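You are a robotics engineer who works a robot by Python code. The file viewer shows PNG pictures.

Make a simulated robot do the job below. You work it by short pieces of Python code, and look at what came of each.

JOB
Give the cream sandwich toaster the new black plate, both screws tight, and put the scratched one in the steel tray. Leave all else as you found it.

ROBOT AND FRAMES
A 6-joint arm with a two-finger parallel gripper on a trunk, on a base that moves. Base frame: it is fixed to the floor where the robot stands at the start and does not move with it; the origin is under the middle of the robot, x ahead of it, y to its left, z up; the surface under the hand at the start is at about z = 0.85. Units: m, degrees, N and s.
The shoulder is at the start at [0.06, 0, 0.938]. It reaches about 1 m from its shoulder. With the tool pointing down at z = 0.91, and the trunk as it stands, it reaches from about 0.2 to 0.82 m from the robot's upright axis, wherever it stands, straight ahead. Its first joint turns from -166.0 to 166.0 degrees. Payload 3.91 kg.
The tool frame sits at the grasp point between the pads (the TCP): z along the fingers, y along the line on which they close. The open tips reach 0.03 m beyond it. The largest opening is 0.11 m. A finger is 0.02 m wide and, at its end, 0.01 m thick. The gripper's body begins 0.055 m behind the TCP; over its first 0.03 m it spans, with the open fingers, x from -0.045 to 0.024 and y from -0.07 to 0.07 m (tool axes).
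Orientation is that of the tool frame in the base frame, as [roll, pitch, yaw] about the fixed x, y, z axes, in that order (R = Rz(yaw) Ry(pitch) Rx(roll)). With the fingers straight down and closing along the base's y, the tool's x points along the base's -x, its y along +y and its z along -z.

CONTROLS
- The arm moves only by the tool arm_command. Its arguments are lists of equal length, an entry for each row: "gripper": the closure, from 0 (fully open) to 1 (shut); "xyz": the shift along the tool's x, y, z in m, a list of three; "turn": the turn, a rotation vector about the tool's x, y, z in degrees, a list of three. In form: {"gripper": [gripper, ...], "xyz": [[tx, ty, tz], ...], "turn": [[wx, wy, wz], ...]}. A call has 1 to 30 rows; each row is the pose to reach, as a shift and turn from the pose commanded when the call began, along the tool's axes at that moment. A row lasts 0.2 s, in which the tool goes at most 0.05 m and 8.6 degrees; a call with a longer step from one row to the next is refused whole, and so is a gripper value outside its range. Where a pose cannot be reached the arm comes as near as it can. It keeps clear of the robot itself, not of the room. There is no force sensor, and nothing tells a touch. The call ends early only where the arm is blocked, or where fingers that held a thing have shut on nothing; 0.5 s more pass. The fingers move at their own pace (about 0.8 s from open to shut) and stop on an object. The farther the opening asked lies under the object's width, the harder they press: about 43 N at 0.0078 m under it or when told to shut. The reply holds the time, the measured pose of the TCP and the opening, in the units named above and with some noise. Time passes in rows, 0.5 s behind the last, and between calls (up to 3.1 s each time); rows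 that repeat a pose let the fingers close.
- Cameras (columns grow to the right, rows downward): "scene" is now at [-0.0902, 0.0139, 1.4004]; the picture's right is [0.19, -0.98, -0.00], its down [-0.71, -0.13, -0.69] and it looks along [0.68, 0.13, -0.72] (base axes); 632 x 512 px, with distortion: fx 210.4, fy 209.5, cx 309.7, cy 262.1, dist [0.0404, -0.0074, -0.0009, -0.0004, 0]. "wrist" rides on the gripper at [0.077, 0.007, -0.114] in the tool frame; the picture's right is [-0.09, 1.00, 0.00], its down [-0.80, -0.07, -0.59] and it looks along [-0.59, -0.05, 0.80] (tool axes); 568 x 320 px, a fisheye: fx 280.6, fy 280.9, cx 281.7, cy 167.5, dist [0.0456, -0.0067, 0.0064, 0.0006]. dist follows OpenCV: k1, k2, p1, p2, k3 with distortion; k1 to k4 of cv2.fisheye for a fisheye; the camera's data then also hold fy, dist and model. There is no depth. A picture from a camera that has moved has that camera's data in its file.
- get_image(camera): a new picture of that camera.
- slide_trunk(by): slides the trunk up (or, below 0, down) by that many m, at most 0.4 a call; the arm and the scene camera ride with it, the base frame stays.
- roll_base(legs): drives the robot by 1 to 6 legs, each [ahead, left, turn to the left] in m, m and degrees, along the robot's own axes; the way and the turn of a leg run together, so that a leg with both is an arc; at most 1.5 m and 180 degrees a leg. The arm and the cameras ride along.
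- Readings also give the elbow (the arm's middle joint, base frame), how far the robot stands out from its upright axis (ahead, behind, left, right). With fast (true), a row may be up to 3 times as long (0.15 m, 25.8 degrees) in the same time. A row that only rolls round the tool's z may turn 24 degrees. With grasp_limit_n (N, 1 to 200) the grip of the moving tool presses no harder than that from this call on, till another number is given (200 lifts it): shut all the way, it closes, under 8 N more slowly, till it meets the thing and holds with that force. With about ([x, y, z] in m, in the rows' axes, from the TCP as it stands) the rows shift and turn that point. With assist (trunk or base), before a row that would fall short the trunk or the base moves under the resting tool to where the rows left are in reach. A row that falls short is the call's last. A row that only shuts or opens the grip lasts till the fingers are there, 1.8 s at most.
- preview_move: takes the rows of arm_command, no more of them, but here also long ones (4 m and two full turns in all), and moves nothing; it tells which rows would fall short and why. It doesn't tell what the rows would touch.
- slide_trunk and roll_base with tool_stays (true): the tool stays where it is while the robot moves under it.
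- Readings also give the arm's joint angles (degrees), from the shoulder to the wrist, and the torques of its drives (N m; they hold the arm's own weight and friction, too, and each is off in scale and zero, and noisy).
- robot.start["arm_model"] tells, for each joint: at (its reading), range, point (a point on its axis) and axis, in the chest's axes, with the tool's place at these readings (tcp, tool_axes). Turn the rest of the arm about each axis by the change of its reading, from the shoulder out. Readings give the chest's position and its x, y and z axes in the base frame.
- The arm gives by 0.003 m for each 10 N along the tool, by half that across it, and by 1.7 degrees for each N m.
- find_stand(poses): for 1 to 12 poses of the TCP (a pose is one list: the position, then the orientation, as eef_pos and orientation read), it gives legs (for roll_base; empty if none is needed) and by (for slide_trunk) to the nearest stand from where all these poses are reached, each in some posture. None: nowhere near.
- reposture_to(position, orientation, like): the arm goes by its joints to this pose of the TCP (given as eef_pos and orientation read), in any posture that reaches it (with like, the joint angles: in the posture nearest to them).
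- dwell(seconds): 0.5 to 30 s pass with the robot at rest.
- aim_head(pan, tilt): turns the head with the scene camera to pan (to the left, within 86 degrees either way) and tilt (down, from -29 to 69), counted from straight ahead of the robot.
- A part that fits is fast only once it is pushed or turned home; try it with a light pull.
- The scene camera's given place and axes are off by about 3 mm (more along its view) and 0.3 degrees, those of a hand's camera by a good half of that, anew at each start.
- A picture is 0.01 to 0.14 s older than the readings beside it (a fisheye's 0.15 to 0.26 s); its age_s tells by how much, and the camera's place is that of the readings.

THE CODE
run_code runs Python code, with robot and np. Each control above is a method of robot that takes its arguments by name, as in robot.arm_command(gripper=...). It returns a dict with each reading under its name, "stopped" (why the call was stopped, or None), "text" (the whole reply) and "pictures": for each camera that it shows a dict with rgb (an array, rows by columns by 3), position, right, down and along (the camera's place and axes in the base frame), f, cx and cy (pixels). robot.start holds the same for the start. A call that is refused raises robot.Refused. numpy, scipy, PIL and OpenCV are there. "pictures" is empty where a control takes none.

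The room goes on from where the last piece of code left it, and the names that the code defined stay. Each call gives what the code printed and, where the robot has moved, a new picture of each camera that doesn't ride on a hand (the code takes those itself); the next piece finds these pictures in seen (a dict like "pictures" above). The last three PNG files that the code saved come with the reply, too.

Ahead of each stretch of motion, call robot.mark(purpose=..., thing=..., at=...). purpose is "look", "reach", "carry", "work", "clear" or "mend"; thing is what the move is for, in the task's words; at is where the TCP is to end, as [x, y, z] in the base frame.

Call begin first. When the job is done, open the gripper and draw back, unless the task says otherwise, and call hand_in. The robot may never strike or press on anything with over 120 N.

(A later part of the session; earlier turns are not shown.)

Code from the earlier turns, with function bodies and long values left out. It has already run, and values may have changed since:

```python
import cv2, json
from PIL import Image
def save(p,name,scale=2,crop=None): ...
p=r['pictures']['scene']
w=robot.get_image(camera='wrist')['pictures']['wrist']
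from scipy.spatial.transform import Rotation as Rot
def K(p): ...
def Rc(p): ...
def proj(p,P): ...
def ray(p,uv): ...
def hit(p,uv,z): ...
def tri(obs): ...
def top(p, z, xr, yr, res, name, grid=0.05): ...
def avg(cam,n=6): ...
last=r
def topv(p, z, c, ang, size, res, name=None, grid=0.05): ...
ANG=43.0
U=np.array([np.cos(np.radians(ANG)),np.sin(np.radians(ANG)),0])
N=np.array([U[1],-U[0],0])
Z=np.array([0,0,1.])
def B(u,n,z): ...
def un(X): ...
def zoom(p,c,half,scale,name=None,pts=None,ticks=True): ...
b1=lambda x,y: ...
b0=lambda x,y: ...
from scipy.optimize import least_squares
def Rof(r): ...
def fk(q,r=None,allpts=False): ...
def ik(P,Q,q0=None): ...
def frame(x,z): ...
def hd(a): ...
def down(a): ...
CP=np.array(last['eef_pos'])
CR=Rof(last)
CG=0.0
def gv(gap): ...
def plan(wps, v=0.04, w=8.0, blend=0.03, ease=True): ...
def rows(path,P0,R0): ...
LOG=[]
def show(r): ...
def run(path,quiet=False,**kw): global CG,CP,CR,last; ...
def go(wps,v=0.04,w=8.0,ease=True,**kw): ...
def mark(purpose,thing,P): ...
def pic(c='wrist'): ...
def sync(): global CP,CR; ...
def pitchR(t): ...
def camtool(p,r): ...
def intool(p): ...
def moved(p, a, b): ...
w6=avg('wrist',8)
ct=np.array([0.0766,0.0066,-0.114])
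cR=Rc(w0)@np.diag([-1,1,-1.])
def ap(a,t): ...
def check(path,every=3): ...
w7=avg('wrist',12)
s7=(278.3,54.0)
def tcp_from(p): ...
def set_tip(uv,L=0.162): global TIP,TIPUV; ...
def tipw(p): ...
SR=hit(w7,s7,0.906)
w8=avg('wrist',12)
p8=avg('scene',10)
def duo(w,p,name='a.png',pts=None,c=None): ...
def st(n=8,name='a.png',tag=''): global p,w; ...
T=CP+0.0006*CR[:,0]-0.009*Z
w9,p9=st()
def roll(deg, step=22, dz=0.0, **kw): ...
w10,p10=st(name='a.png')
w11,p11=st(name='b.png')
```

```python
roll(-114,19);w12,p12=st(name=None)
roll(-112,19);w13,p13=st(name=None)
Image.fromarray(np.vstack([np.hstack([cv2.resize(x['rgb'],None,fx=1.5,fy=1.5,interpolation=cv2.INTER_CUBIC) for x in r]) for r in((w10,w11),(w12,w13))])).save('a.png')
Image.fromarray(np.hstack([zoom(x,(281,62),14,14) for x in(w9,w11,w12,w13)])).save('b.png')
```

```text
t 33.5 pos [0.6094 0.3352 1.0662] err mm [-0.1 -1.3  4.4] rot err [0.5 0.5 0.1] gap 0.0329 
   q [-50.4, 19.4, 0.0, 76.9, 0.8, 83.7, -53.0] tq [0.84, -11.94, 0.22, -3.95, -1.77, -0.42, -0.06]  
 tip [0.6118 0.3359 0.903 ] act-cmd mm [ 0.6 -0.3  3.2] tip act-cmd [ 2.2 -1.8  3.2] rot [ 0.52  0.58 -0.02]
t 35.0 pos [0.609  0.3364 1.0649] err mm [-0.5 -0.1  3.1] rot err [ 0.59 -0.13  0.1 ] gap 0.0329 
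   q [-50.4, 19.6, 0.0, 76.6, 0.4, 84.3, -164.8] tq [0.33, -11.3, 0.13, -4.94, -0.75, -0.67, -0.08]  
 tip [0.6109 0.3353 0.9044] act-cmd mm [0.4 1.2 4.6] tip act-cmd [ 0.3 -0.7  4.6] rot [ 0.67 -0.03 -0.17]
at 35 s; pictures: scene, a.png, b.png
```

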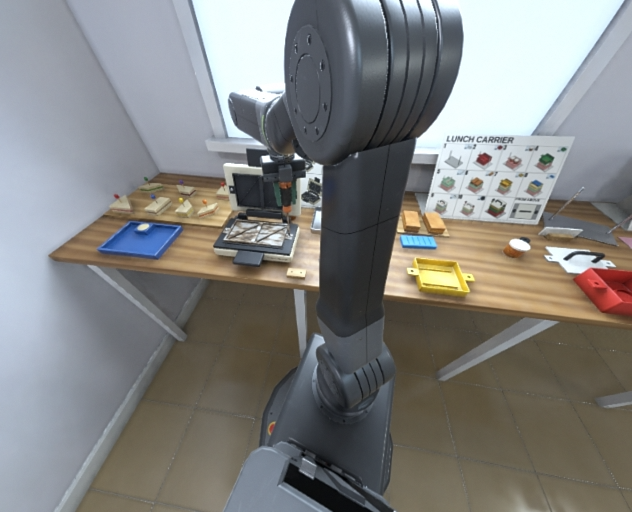

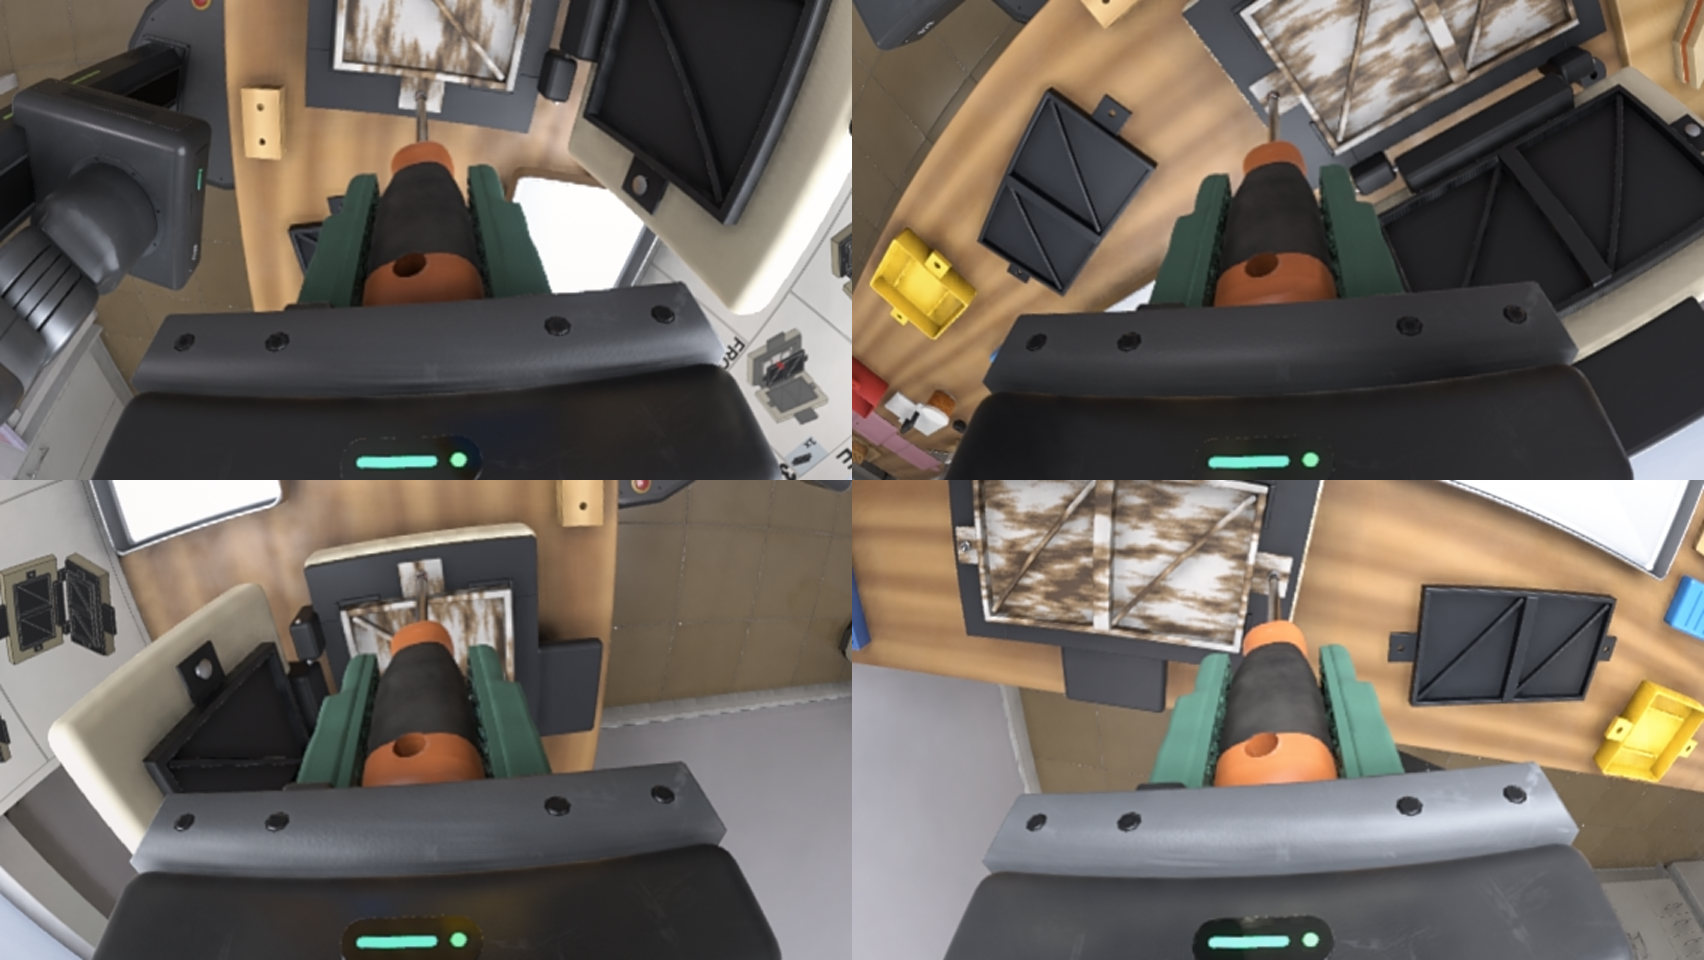

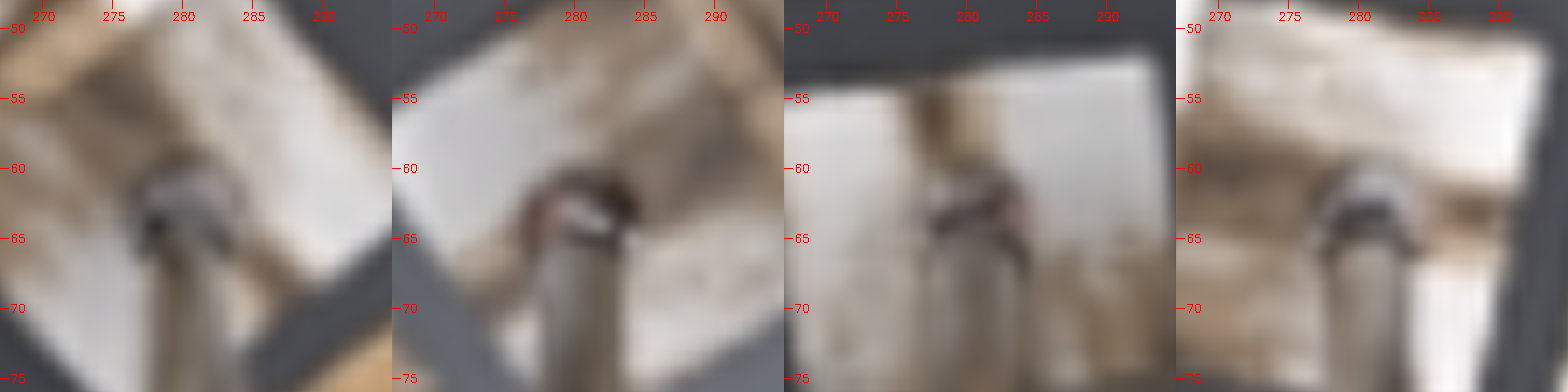

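```python
w13=avg('wrist',30);p13=avg('scene',20)
Image.fromarray(np.hstack([zoom(w13,(75,44),14,24),zoom(w13,(281,62),14,24)])).save('a.png')
Image.fromarray(np.hstack([zoom(w12,(40,85),45,8),zoom(w10,(525,265),45,8)])).save('b.png')
Image.fromarray(np.hstack([zoom(x,(289,232),8,20) for x in (p8,p9,p11,p12,p13)])).save('c.png')
```

```text
at 35 s; pictures: a.png, b.png, c.png
```

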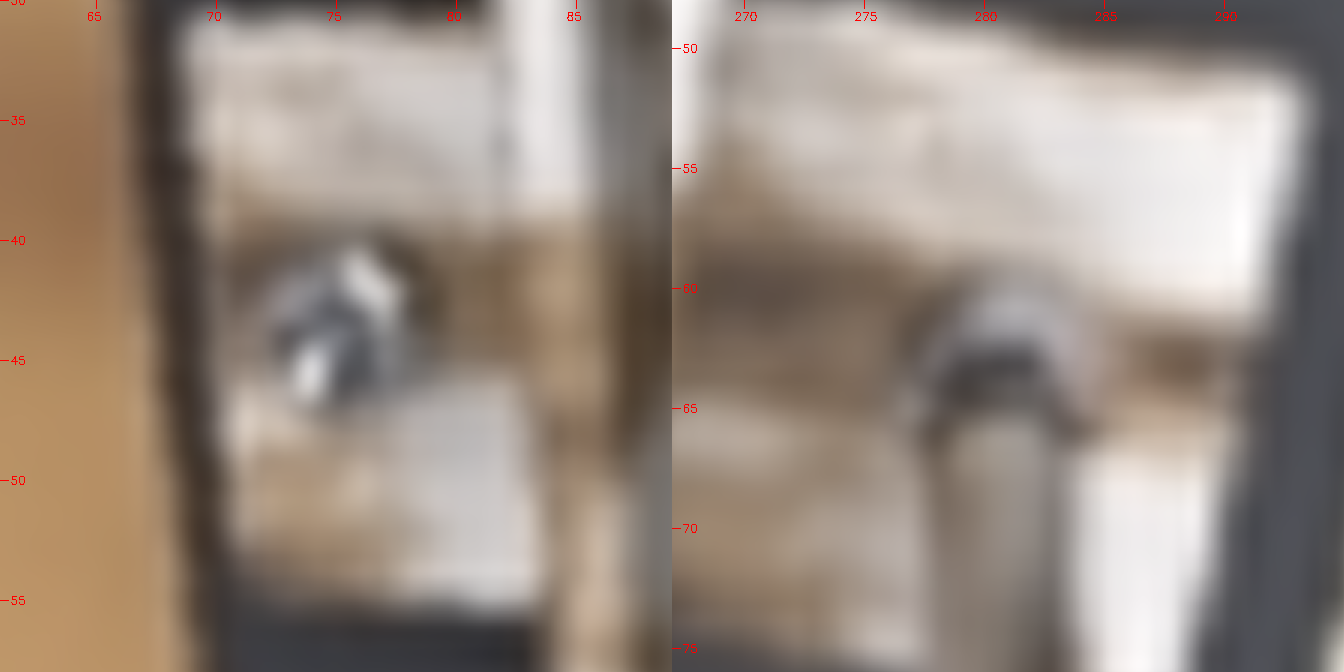

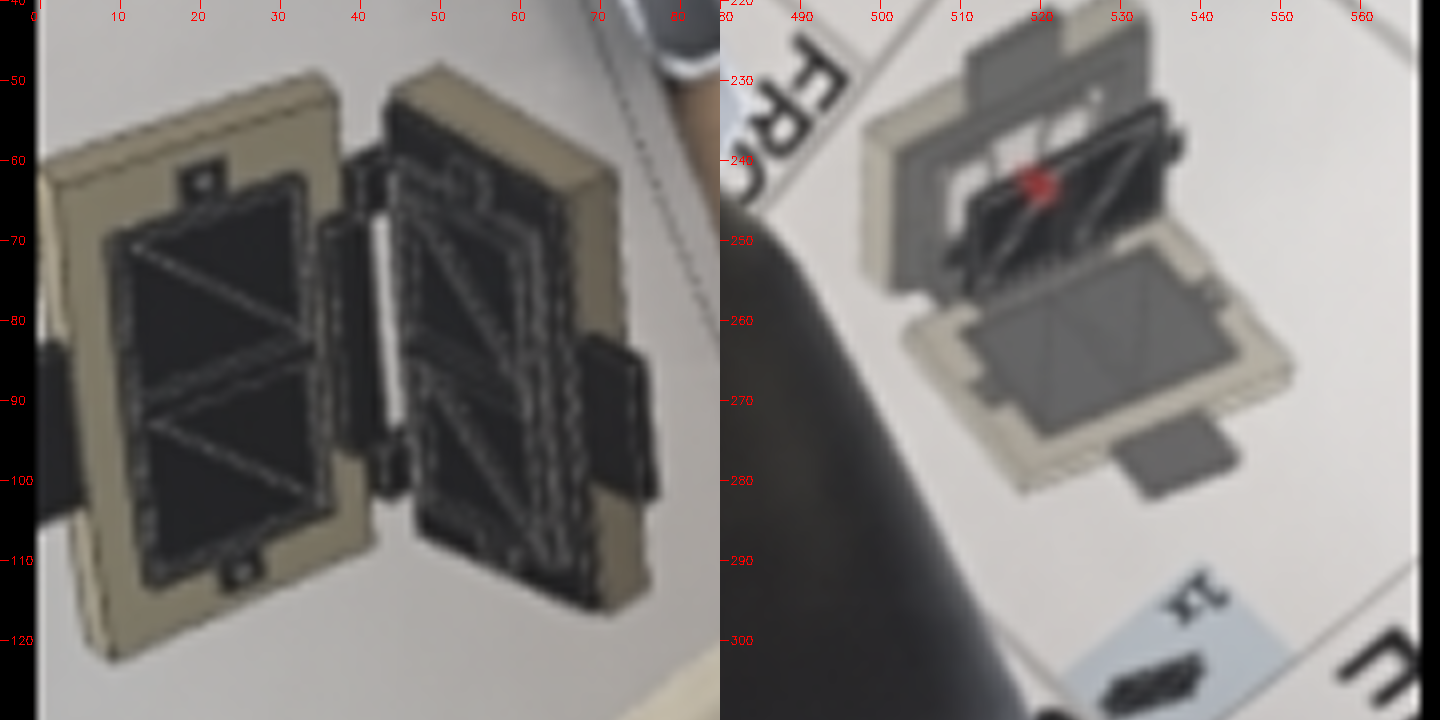

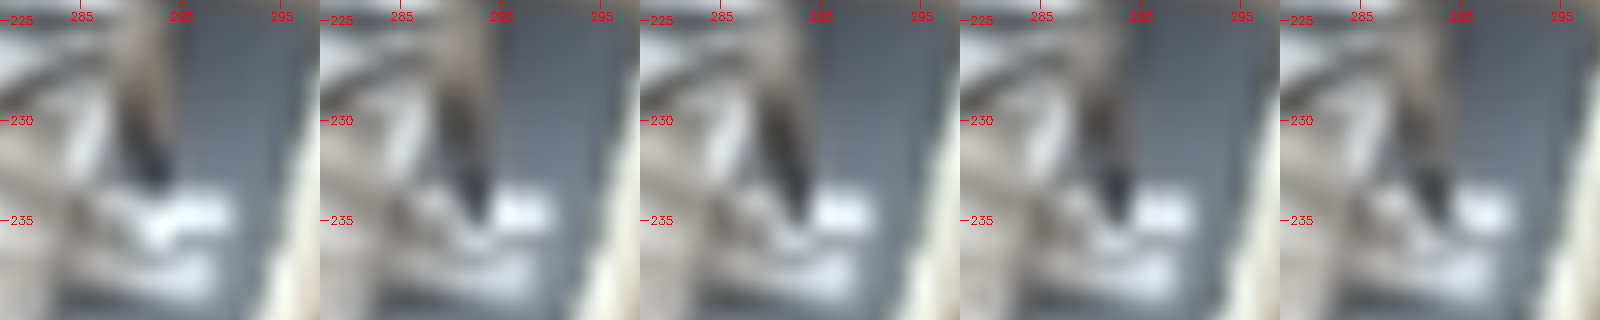

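```python
def gray(p):
    if 'g' not in p: p['g']=cv2.cvtColor(np.ascontiguousarray(p['rgb']),cv2.COLOR_RGB2GRAY).astype(np.float32)
    return p['g']
def patch(p,X,h,res=0.0005):
    k=int(round(h/res));a=np.arange(-k,k+1)*res
    G=X+a[None,:,None]*U+a[:,None,None]*N
    uv=proj(p,G).astype(np.float32)
    return cv2.remap(gray(p),uv[...,0],uv[...,1],cv2.INTER_CUBIC),uv
MASK=np.ones((320,568),np.uint8)
cv2.fillPoly(MASK,[np.array([(55,320),(85,245),(108,205),(190,200),(213,140),(230,112),(256,110),(260,92),(274,90),(274,56),(287,56),(287,88),(304,92),(308,106),(335,106),(350,132),(372,190),(458,183),(492,240),(530,320)])],0)
MASK[:2]=0;MASK[:,:2]=0;MASK[:,-2:]=0
def vis(uv,mask=None):
    mask=MASK if mask is None else mask
    u=np.round(uv.reshape(-1,2)).astype(int)
    if (u<0).any() or (u[:,0]>567).any() or (u[:,1]>319).any(): return False
    return mask[u[:,1],u[:,0]].all()
def match(pa,pb,X,h=0.006,s=0.005,res=0.0005,thr=0.85):
    A,ua=patch(pa,X,h,res)
    if not vis(ua) or not vis(patch(pb,X,h+0.002,0.002)[1]): return None
    Bb,ub=patch(pb,X,h+s,res)
    m=cv2.matchTemplate(Bb,A,cv2.TM_CCOEFF_NORMED);j,i=np.unravel_index(m.argmax(),m.shape)
    if m[j,i]<thr or min(i,j)==0 or i==m.shape[1]-1 or j==m.shape[0]-1: return None
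    g=np.array([(m[j,i+1]-m[j,i-1])/2,(m[j+1,i]-m[j-1,i])/2]);hxy=(m[j+1,i+1]+m[j-1,i-1]-m[j+1,i-1]-m[j-1,i+1])/4
    Hh=np.array([[m[j,i+1]+m[j,i-1]-2*m[j,i],hxy],[hxy,m[j+1,i]+m[j-1,i]-2*m[j,i]]])
    if np.linalg.eigvalsh(Hh).max()>-1e-3: return None
    o=-np.linalg.solve(Hh,g)
    if np.abs(o).max()>1.5: return None
    c=(m.shape[0]-1)/2
    return proj(pb,X+(i+o[0]-c)*res*U+(j+o[1]-c)*res*N)
ims=[topv(x,0.903,B(0.70,0.335,0),ANG,(0.32,0.18),0.0004,None,0.02) for x in (w7,w9,w10,w11,w12,w13)]
Image.fromarray(np.vstack([np.hstack(ims[i:i+2]) for i in(0,2,4)])).save('a.png')
ims=[topv(x,0.865,B(0.565,0.215,0),ANG,(0.09,0.07),0.0002,None,0.01) for x in (w7,w9,w10,w11,w12,p13)]
Image.fromarray(np.vstack([np.hstack(ims[i:i+3]) for i in(0,3)])).save('b.png')
```

```text
at 35 s; pictures: a.png, b.png
```

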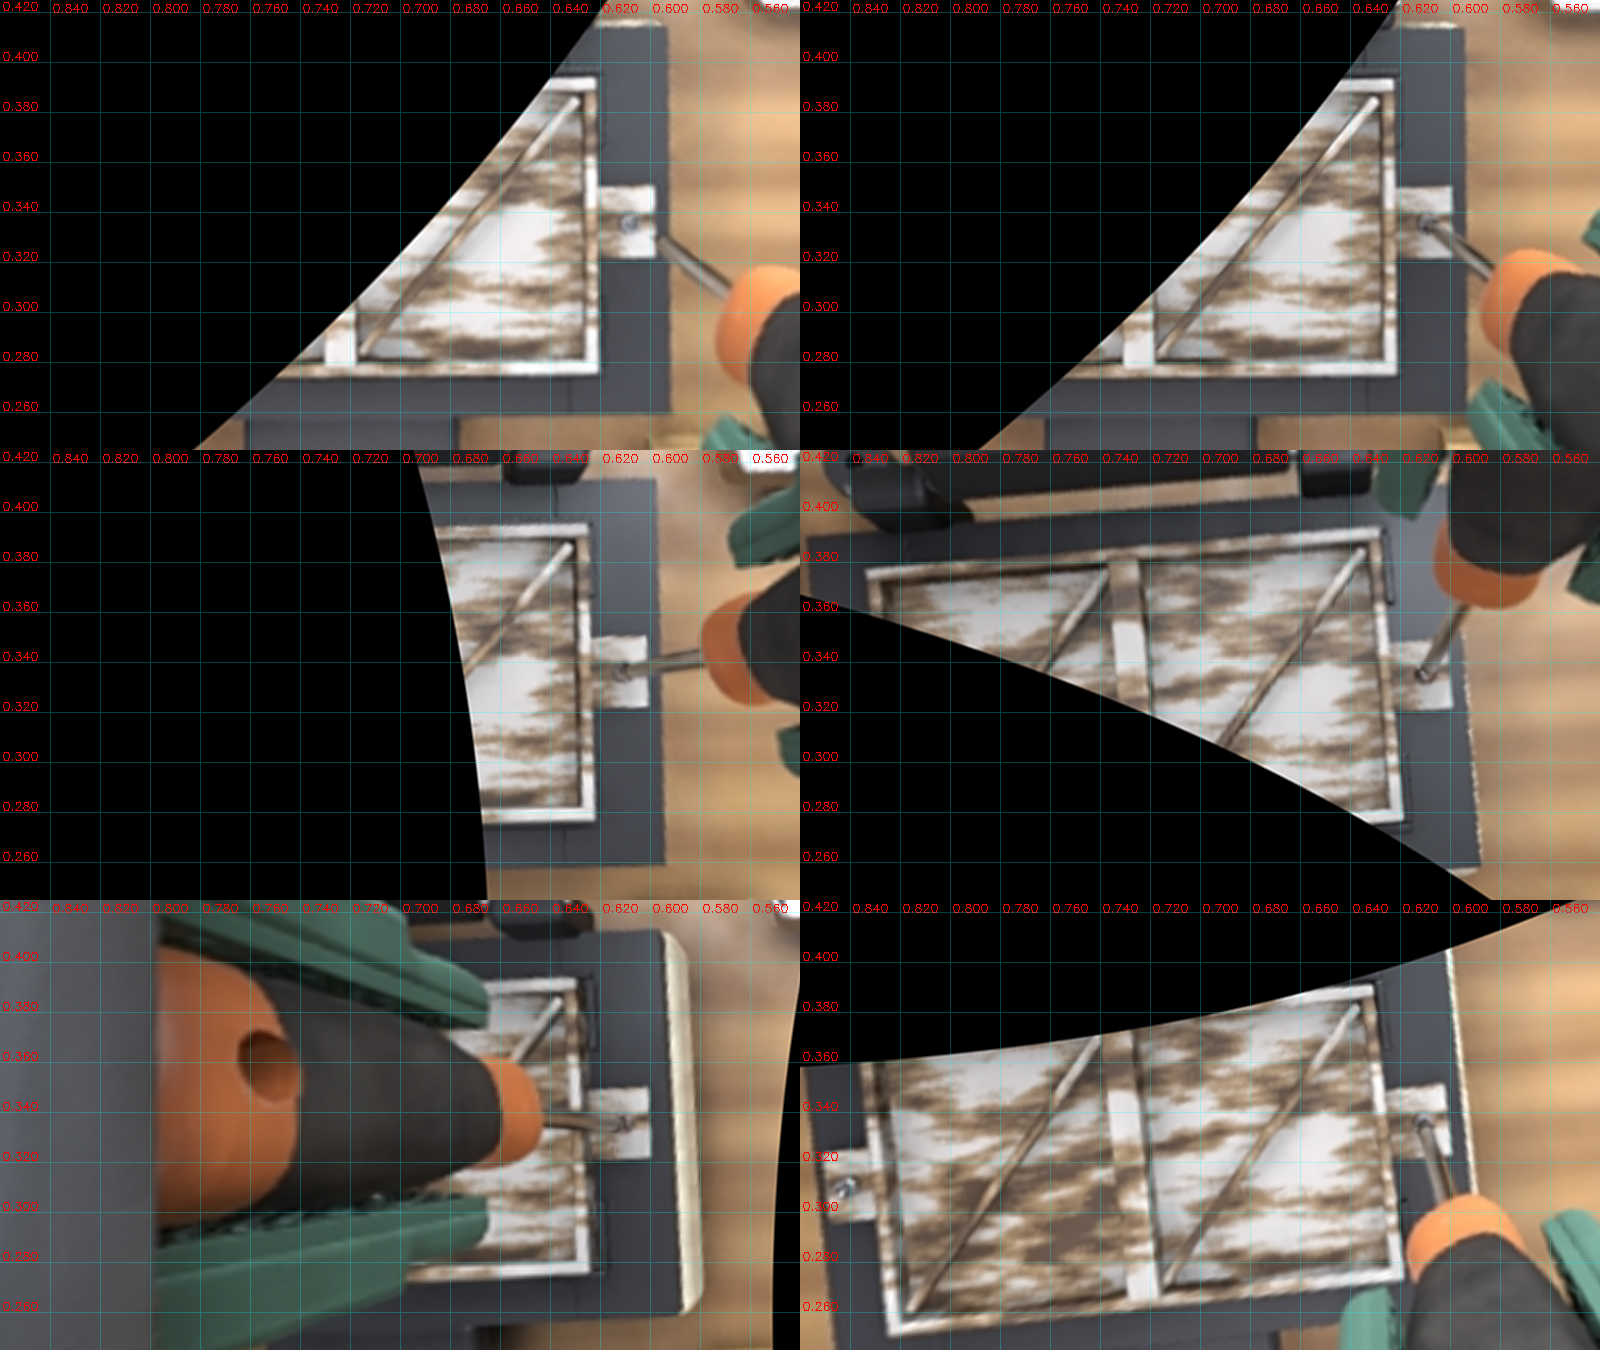

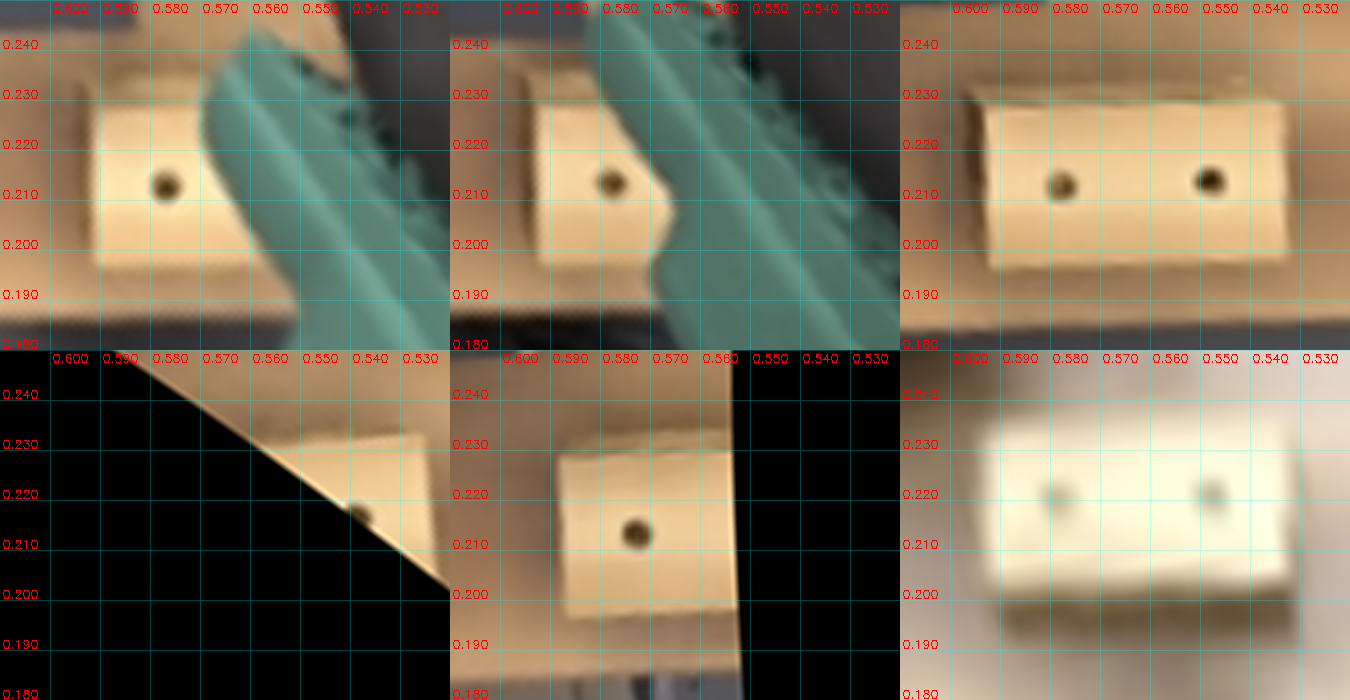

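```python
def adj(p,x):
    # x: shift (3, m) and rotation vector (3, rad), about the screwdriver tip / tool axis point
    P,R=tcp_from(p);c=P+R[:,2]*0.0
    M=Rot.from_rotvec(x[3:6]).as_matrix();q=dict(p)
    q['position']=c+M@(p['position']-c)+x[:3]
    for k in('right','down','along'):q[k]=M@p[k]
    return q
def zr(p,deg): return adj(p,np.r_[0,0,0,0,0,np.radians(deg)])
V=[w7,w8,w9,zr(w10,-1.2),zr(w11,-4.8),zr(w12,-1.8),zr(w13,-6.3)]
def floorpts(z,step=0.008):
    out=[]
    for u in np.arange(0.637,0.815,step):
        for n in np.arange(0.291,0.382,step):
            if abs(u-0.723)<0.017: continue
            ud=(0.714 if u<0.723 else 0.814)-(n-0.284)*0.84
            if abs(u-ud)<0.017: continue
            out.append(B(u,n,z))
    return out
tracks=[]
for X in floorpts(0.903):
    refs=[i for i in (2,6,4,3) if vis(patch(V[i],X,0.008,0.002)[1])]
    if not refs: continue
    i=refs[0];t=[(i,proj(V[i],X))]
    for j in range(len(V)):
        if j!=i:
            m=match(V[i],V[j],X)
            if m is not None: t.append((j,m))
    if len(t)>1: tracks.append((X,t))
print(len(tracks),[sum(j==i for X,t in tracks for j,_ in t) for i in range(len(V))])
def ba(V,tracks,rollsig,mount=True):
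    nv=len(V);X0=np.array([X for X,t in tracks])
    obs=[(np.array([k for k,(X,t) in enumerate(tracks) for j,uv in t if j==i]),np.array([uv for X,t in tracks for j,uv in t if j==i])) for i in range(nv)]
    def cams(x):
        out=[]
        for i in range(nv):
            q=adj(V[i],x[6*i:6*i+6]);R=Rc(q).T@cR;m=x[6*nv:6*nv+6]
            M=R@Rot.from_rotvec(m[3:]).as_matrix()@R.T
            q['position']=q['position']+R@m[:3]
            for k in('right','down','along'):q[k]=M@q[k]
            out.append(q)
        return out
    def pts(x): return X0+np.c_[x[6*nv+7:].reshape(-1,2),np.full(len(X0),x[6*nv+6])]
    def f(x):
        C=cams(x);X=pts(x);r=[((proj(C[i],X[k])-uv)/0.2).ravel() for i,(k,uv) in enumerate(obs) if len(k)]
        r+=[x[6*i:6*i+6]/np.r_[[0.0006]*3,np.radians([0.1,0.1,rollsig[i]])] for i in range(nv)]
        r.append(x[6*nv:6*nv+6]/(np.r_[[0.0015]*3,np.radians([.17]*3)] if mount else 1e-7))
        return np.concatenate(r)
    s=least_squares(f,np.zeros(6*nv+7+2*len(X0)),loss='soft_l1',f_scale=2,x_scale=1e-3)
    return s,cams(s.x),pts(s.x)
s,C,XF=ba(V,tracks,[.1,.1,.1,3,3,3,3])
print('rms',np.sqrt(np.mean(s.fun**2)),'floor z',XF[0,2],'mount',np.round(s.x[42:45]*1000,2),np.round(np.degrees(s.x[45:48]),2))
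for i in range(7): print(np.round(un(s.x[6*i:6*i+3])*1000,2),np.round(np.degrees(s.x[6*i+3:6*i+6]),2),un(tipw(adj(V[i],s.x[6*i:6*i+6]))),un(tipw(C[i])))
```

```text
63 [33, 34, 34, 29, 49, 5, 60]
rms 0.7394923525751989 floor z 0.8989646212083494 mount [ 0.87 -0.48  0.02] [-0.03  0.03  0.01]
[ 1.2 -0.2 -0.2] [ 0.07 -0.06  0.02] [0.6073 0.3372 0.9435] [0.6084 0.3375 0.9435]
[ 0.2 -0.   0. ] [ 0.02 -0.02 -0.  ] [0.6092 0.3359 0.9103] [0.6102 0.3362 0.9102]
[0.6 0.2 0.4] [ 0.04 -0.04 -0.02] [0.6089 0.3354 0.9034] [0.61   0.3356 0.9033]
[-0.9 -0.2 -0.4] [-0.04  0.07  0.49] [0.6092 0.3363 0.9027] [0.6101 0.3357 0.9026]
[0.1 0.4 0.7] [-0.04 -0.05  0.65] [0.6098 0.3367 0.9033] [0.61   0.3357 0.9033]
[-0.1 -0.1  0. ] [-0.    0.01  0.07] [0.6117 0.3359 0.903 ] [0.6106 0.3362 0.9029]
[-1.2 -0.4 -0.5] [-0.08  0.09  0.72] [0.6096 0.335  0.9038] [0.6103 0.3359 0.9038]
at 35 s; pictures: none, as the robot has not moved
```

```python
MNT=s.x[42:48].copy(); REF=[C[2],C[4],C[6],C[3]]; ZF=XF[0,2]
def fix(p):
    q=dict(p);R=Rc(q).T@cR;M=R@Rot.from_rotvec(MNT[3:]).as_matrix()@R.T
    q['position']=q['position']+R@MNT[:3]
    for k in('right','down','along'):q[k]=M@q[k]
    return q
def truetip(): return ct+MNT[:3]+Rot.from_rotvec(MNT[3:]).apply(TIP-ct)
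TT=truetip();print(TT)
def localize(p,rollsig=3,rolls=(0,-2,-4,-6,2,4,6)):
    q0=fix(p);pts=floorpts(ZF)
    def getm(q,pts):
        o=[]
        for X in pts:
            for r in sorted(REF,key=lambda r:-r['right']@q['right']):
                if vis(patch(r,X,0.006,0.003)[1]):
                    m=match(r,q,X)
                    if m is not None:o.append((X,m))
                    break
        return o
    q=max((zr(q0,a) for a in rolls),key=lambda q:len(getm(q,pts[::2])))
    qq=q
    for it in range(2):
        o=getm(qq,pts)
        if len(o)<8: return q0,0
        X=np.array([a for a,b in o]);uv=np.array([b for a,b in o])
        f=lambda x:np.r_[((proj(adj(q,x),X)-uv)/0.2).ravel(),x/np.r_[[0.0006]*3,np.radians([0.1,0.1,rollsig])]]
        qq=adj(q,least_squares(f,np.zeros(6),loss='soft_l1',f_scale=2,x_scale=1e-3).x)
    return qq,len(o)
def tiprows(seq,quiet=False,**kw):
    # seq: list of (shift in world, roll deg clockwise), cumulative, about the tip
    global CP,CR,last
    a=dict(gripper=[CG]*len(seq),xyz=[[float(x) for x in np.round(CR.T@np.array(d,float),6)] for d,t in seq],turn=[[0.,0.,float(t)] for d,t in seq],about=[float(x) for x in TT])
    r=robot.arm_command(**a,**kw);last=r
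    T=CP+CR@TT+seq[-1][0];CR=CR@Rot.from_rotvec([0,0,np.radians(seq[-1][1])]).as_matrix();CP=T-CR@TT
    LOG.append((CP.copy(),CR.copy(),{k:v for k,v in r.items() if k!='pictures'}))
    if not quiet or r['stopped']: show(r)
    if r['stopped']: print(r['text']);sync();raise RuntimeError('stopped')
    return r
def ctip(): return CP+CR@TT
print(un(ctip()))
O=np.zeros(3)
for kw in (dict(xyz=[[0,0,-0.008],[0,0,-0.008]],turn=[[0,0,0],[0,0,23]]),dict(xyz=[[0,0,-0.001]]*2,turn=[[0,0,23],[0,0,46]])):
    try: print(robot.preview_move(gripper=[1,1],about=list(map(float,TT)),**kw)['text'])
    except Exception as e: print(e)
def back(deg,lift=0.009,dxy=O,dz=0.0,**kw):
    n=int(np.ceil(abs(deg)/23.5))
    seq=[(lift*Z,0)]+[(lift*Z,deg*i/n) for i in range(1,n+1)]+[(dxy+(dz+0.004)*Z,deg),(dxy+dz*Z,deg)]
    return tiprows(seq,**kw)
def stroke(deg,step=22.5,**kw):
    n=int(np.ceil((abs(deg)-6)/step));sg=np.sign(deg)
    return tiprows([(O,(deg-6*sg)*i/n) for i in range(1,n+1)]+[(O,deg)],**kw)
def height(tag=''):
    global w
    w=avg('wrist',8);q,n=localize(w);print(tag,'loc tip',un(tipw(q)),n,'raw',un(tipw(fix(w))));return q
q13,n=localize(w13);print(un(tipw(q13)),n)
mark('work','right screw',CP)
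back(326,dxy=B(0.0003,-0.0002,0));height('seated')
stroke(-326);height('end');p=avg('scene',8);duo(w,p)
```

```text
[ 0.00095247 -0.00158243  0.16207302]
[0.6113 0.3368 0.8997]
every row is in reach
every row is in reach
[0.6103 0.3359 0.9038] 130
t 38.6 pos [0.6091 0.3367 1.0657] err mm [-0.9 -0.6  3.9] rot err [ 0.53 -0.25  0.2 ] gap 0.0329 
   q [-50.5, 19.7, 0.0, 76.5, 0.2, 84.4, 161.2] tq [0.34, -10.88, 0.17, -4.55, -0.58, -0.79, -0.1]  
seated loc tip [0.611  0.3365 0.9047] 35 raw [0.6111 0.3358 0.9046]
t 42.2 pos [0.607  0.3354 1.0655] err mm [-2.8 -0.9  3.7] rot err [ 0.45  0.04 -0.  ] gap 0.0328 
   q [-50.5, 19.6, 0.0, 76.6, 0.3, 84.2, -164.8] tq [-0.57, -11.38, 0.23, -3.75, -0.7, -1.09, -0.05]  
end loc tip [0.6104 0.3358 0.9044] 110 raw [0.6107 0.3362 0.9038]
at 42 s; pictures: scene, a.png
```

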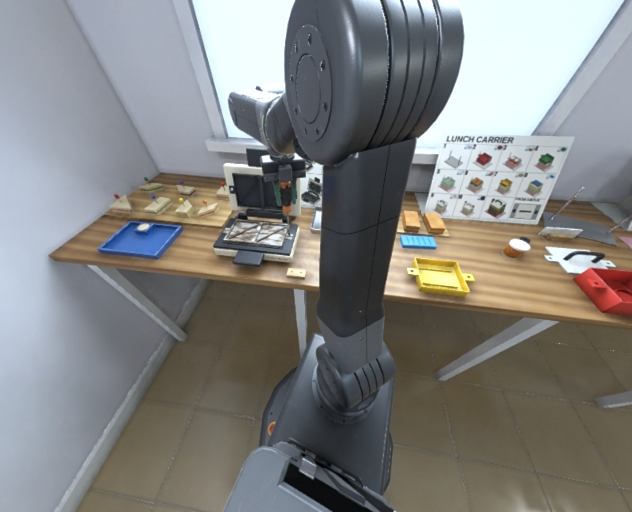

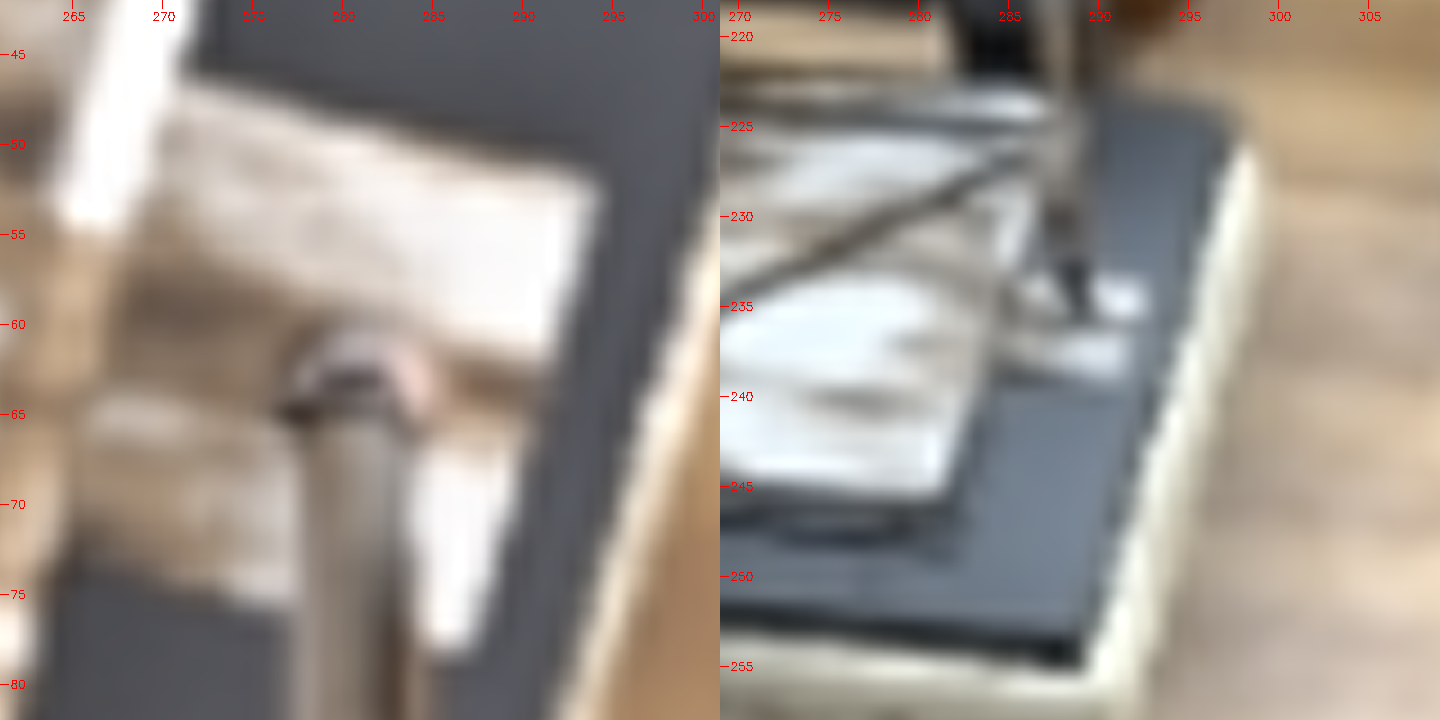

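```python
hs=[0.9038,0.9044];PS=[p];WS=[w]
for k in range(2):
    back(326,dz=0.0007,quiet=True);height('seated')
    stroke(-326);q=height('end');hs.append(tipw(q)[2]);PS.append(avg('scene',8));WS.append(w)
    if hs[-1]-hs[-2]<0.0003: break
print(np.round(hs,5))
def strip(WS,PS,name='a.png',c=(289,233)):
    Image.fromarray(np.vstack([np.hstack([zoom(x,(281,62),16,10) for x in WS]),np.hstack([zoom(x,c,8,20) for x in PS])])).save(name)
strip(WS,PS)
```

```text
seated loc tip [0.6117 0.3373 0.9062] 35 raw [0.6121 0.3376 0.9069]
t 49.7 pos [0.6092 0.3362 1.0657] err mm [-0.6 -0.1  3.2] rot err [ 0.52 -0.32  0.1 ] gap 0.0328 
   q [-50.7, 19.6, 0.0, 76.5, 0.0, 84.5, -164.7] tq [-0.3, -11.35, 0.22, -5.2, -0.73, -0.83, -0.06]  
end loc tip [0.6104 0.3357 0.9051] 108 raw [0.6112 0.3355 0.9037]
seated loc tip [0.6113 0.3376 0.9073] 35 raw [0.6115 0.3376 0.907 ]
t 57.1 pos [0.6065 0.3353 1.07  ] err mm [-3.3 -1.   6.8] rot err [-0.39 -0.17 -0.  ] gap 0.0328 
   q [-50.7, 19.0, 0.0, 76.8, -0.2, 83.9, -164.6] tq [-0.68, -8.43, 0.22, -2.59, -0.11, -0.29, 0.01]  
end loc tip [0.6097 0.3377 0.9088] 121 raw [0.6109 0.3377 0.908 ]
[0.9038  0.9044  0.90509 0.90881]
at 57 s; pictures: scene, a.png
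```

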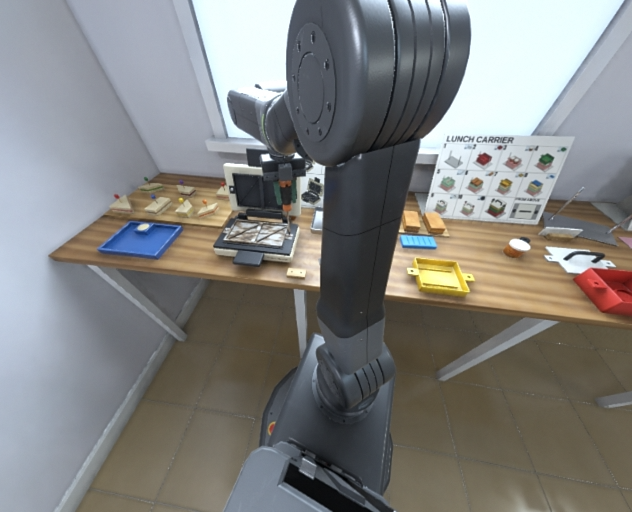

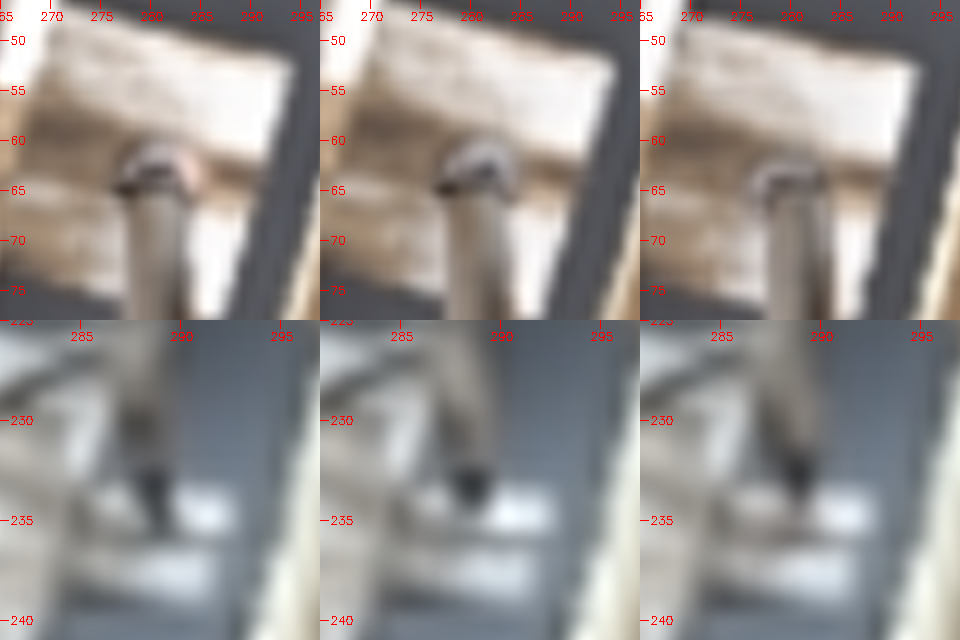

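```python
mark('mend','right screw',CP)
back(326,lift=0.011,dxy=B(-0.0009,-0.0017,0));q=height('seated');duo(w,avg('scene',8))
```

```text
t 60.8 pos [0.6067 0.3352 1.07  ] err mm [-2.4 -0.5  6.8] rot err [-0.75  0.22 -0.1 ] gap 0.0328 
   q [-50.8, 18.8, 0.0, 77.1, -0.2, 83.4, 161.6] tq [-0.66, -8.6, 0.36, -1.85, -0.01, 0.3, -0.01]  
seated loc tip [0.6107 0.3371 0.9077] 33 raw [0.611  0.3374 0.9071]
at 61 s; pictures: scene, a.png
```

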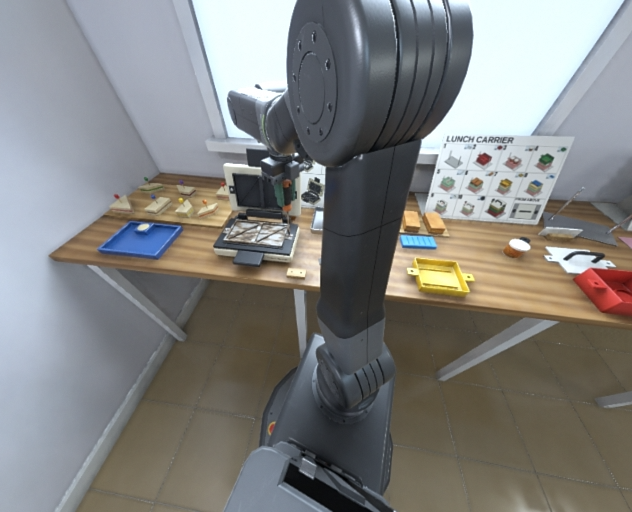

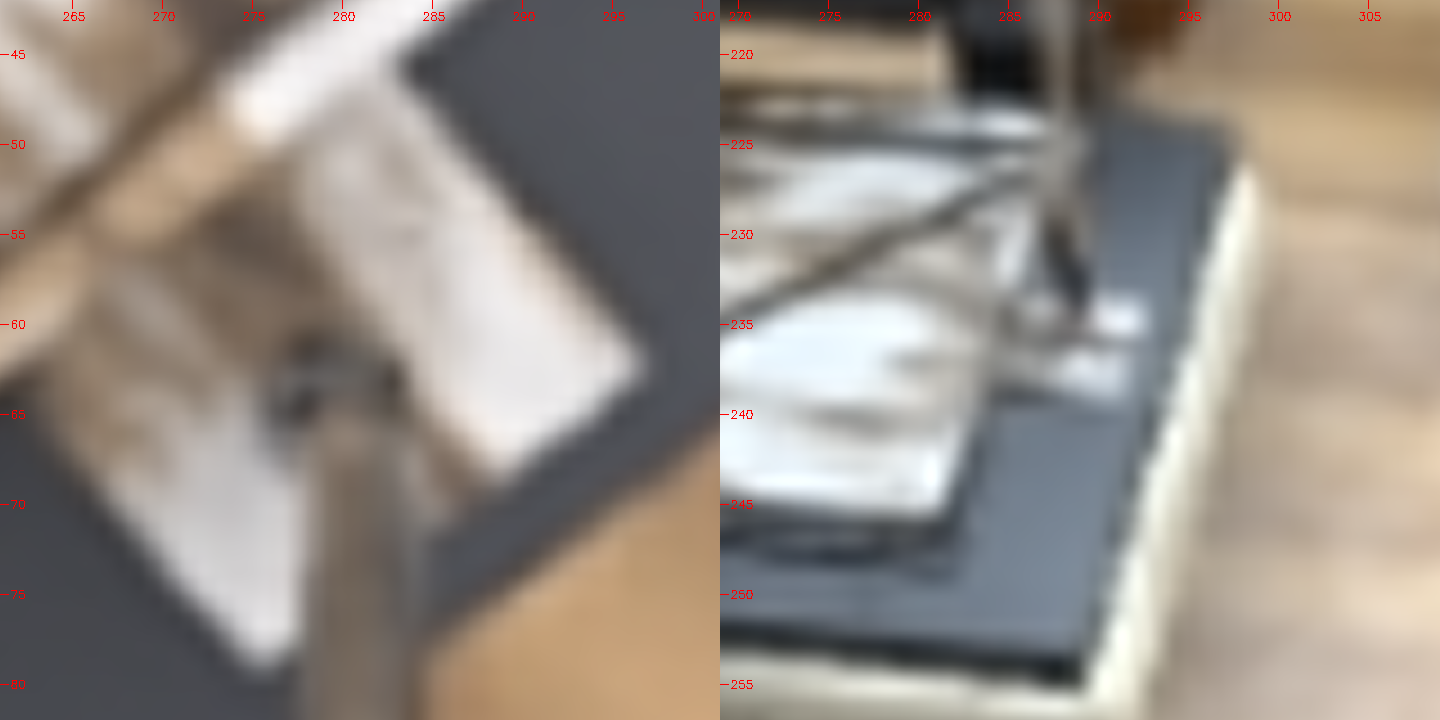

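```python
tiprows([(0.012*Z,0),(0.02*Z,0),(0.022*Z,0)]);q=height('free');w=avg('wrist',20);p=avg('scene',20);duo(w,p,pts=[TIPUV,proj(q,B(0.6103,0.3358,0.906))]);print(un(ctip()))
```

```text
t 61.8 pos [0.6091 0.3346 1.0837] err mm [ 0.  -1.1 -1.5] rot err [-0.08 -0.06  0.1 ] gap 0.0328 
   q [-50.7, 18.6, 0.0, 74.9, -0.1, 86.4, 161.3] tq [-0.03, -15.1, 0.29, -7.44, -1.0, -0.02, -0.11]  
free loc tip [0.6105 0.3355 0.9229] 34 raw [0.6106 0.3372 0.9236]
[0.6107 0.3349 0.9231]
at 62 s; pictures: scene, a.png
```

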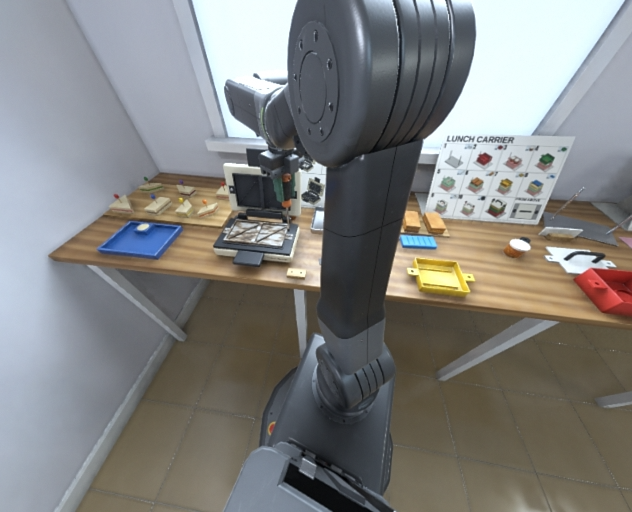

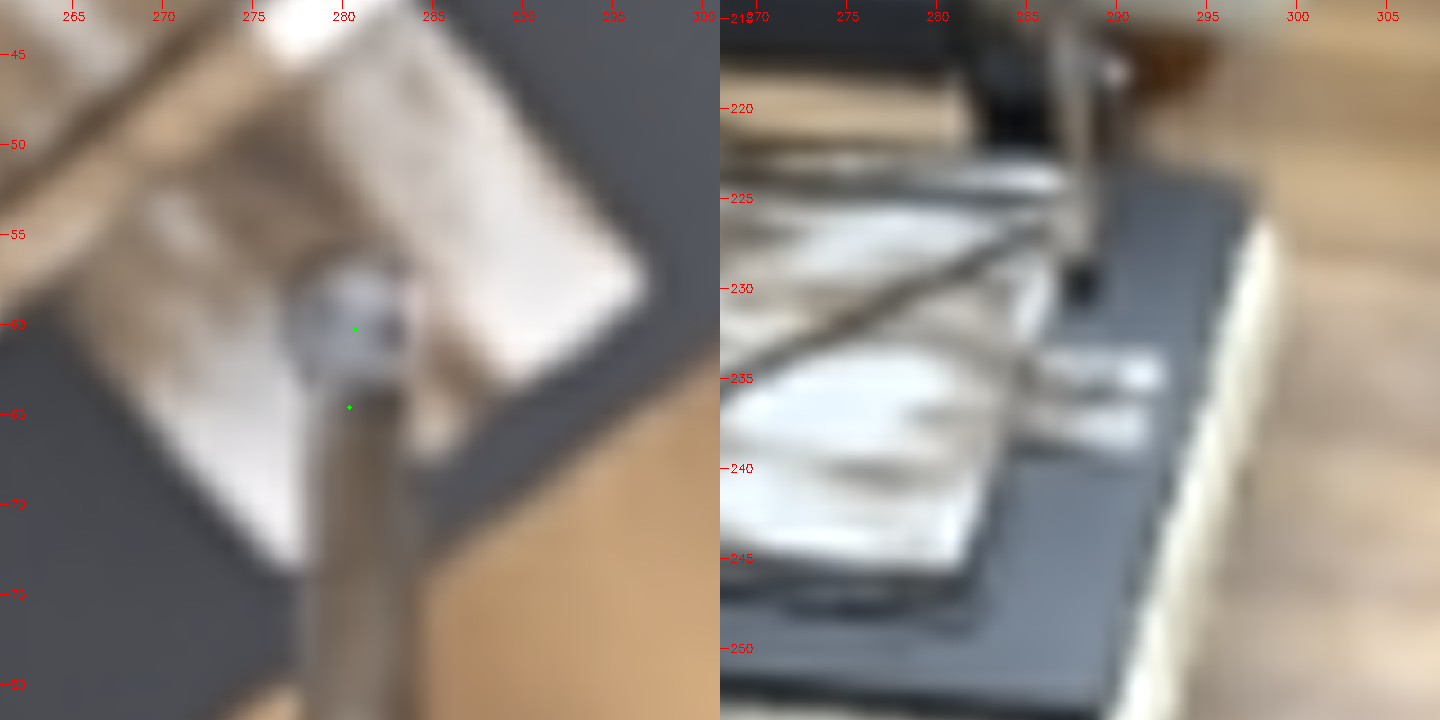

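```python
mark('work','right screw',CP-0.019*Z)
d=B(0.0001,-0.0002,0)
tiprows([(O,-23),(O,-46),(d-0.006*Z,-52),(d-0.011*Z,-53),(d-0.014*Z,-53),(d-0.0165*Z,-53),(d-0.019*Z,-53)]);q=height('seated');p=avg('scene',8);duo(w,p,pts=[TIPUV]);print(un(ctip()))
```

```text
t 63.6 pos [0.6094 0.3348 1.068 ] err mm [-1.  -1.7  1.8] rot err [-0.22 -0.35 -0.2 ] gap 0.0328 
   q [-51.0, 19.2, 0.0, 76.8, -0.4, 83.9, 108.9] tq [-1.05, -12.2, 0.26, -5.46, -0.28, -0.2, -0.01]  
seated loc tip [0.6096 0.335  0.9065] 28 raw [0.6096 0.3347 0.9072]
[0.6108 0.3347 0.9041]
at 64 s; pictures: scene, a.png
```

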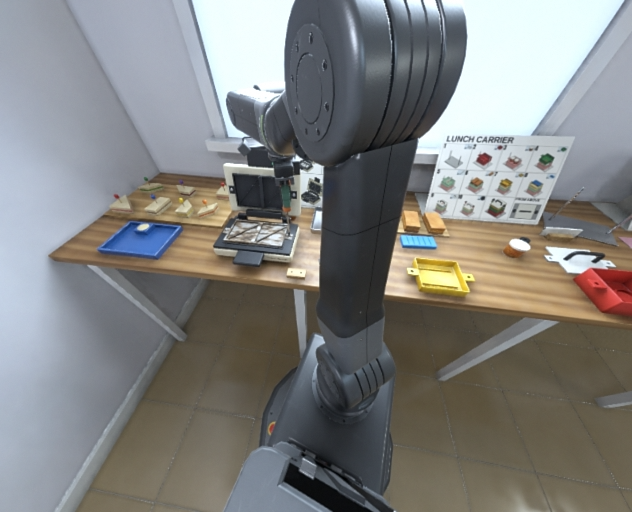

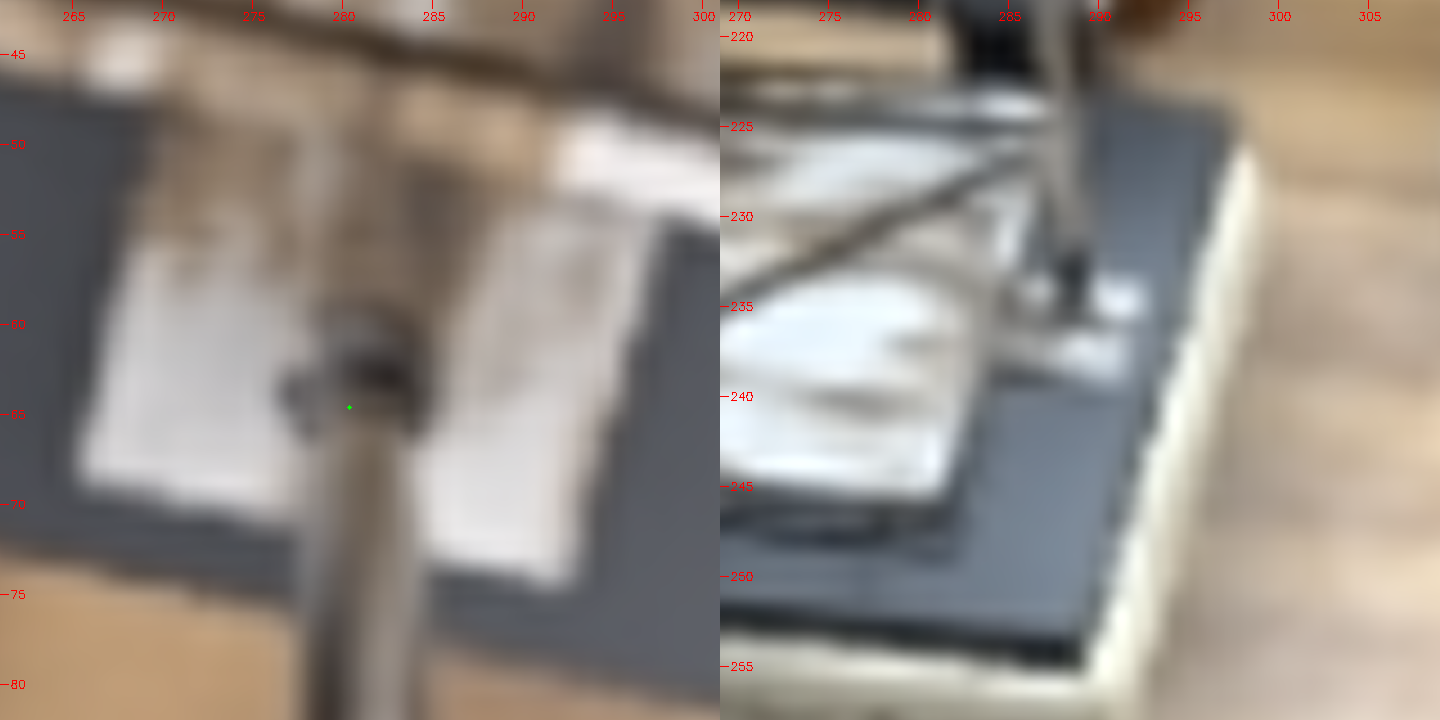

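```python
set_tip((280.9,64.6));TT=truetip();print(TT)
def stroke(deg,step=23,dz=0.0,slow=(6,12,18),**kw):
    sg=np.sign(deg);a=list(np.cumsum(slow));n=int(np.ceil((abs(deg)-6-a[-1])/step))
    a+=list(np.linspace(a[-1],abs(deg)-6,n+1)[1:])+[abs(deg)]
    return tiprows([(Z*dz*min(1,t/90),sg*t) for t in a],**kw)
stroke(-273,dz=-0.001,slow=(8,12,14,14,14,14,18));q=height('end');hs[-1]=tipw(q)[2];PS.append(avg('scene',8));WS.append(w);strip(WS,PS);print(un(ctip()))
```

```text
TIP [-0.00012146 -0.00072165  0.162     ]
[ 0.00090915 -0.00108787  0.1620728 ]
t 67.2 pos [0.6091 0.3346 1.0675] err mm [-0.5 -0.1  2.3] rot err [ 0.46 -0.19  0.1 ] gap 0.0328 
   q [-50.7, 19.5, 0.0, 76.5, 0.1, 84.6, -164.7] tq [-0.46, -12.94, 0.38, -4.79, -0.92, -0.55, -0.01]  
end loc tip [0.6101 0.3357 0.9067] 104 raw [0.6095 0.335  0.9066]
[0.6109 0.3352 0.9031]
at 67 s; pictures: scene, a.png
```

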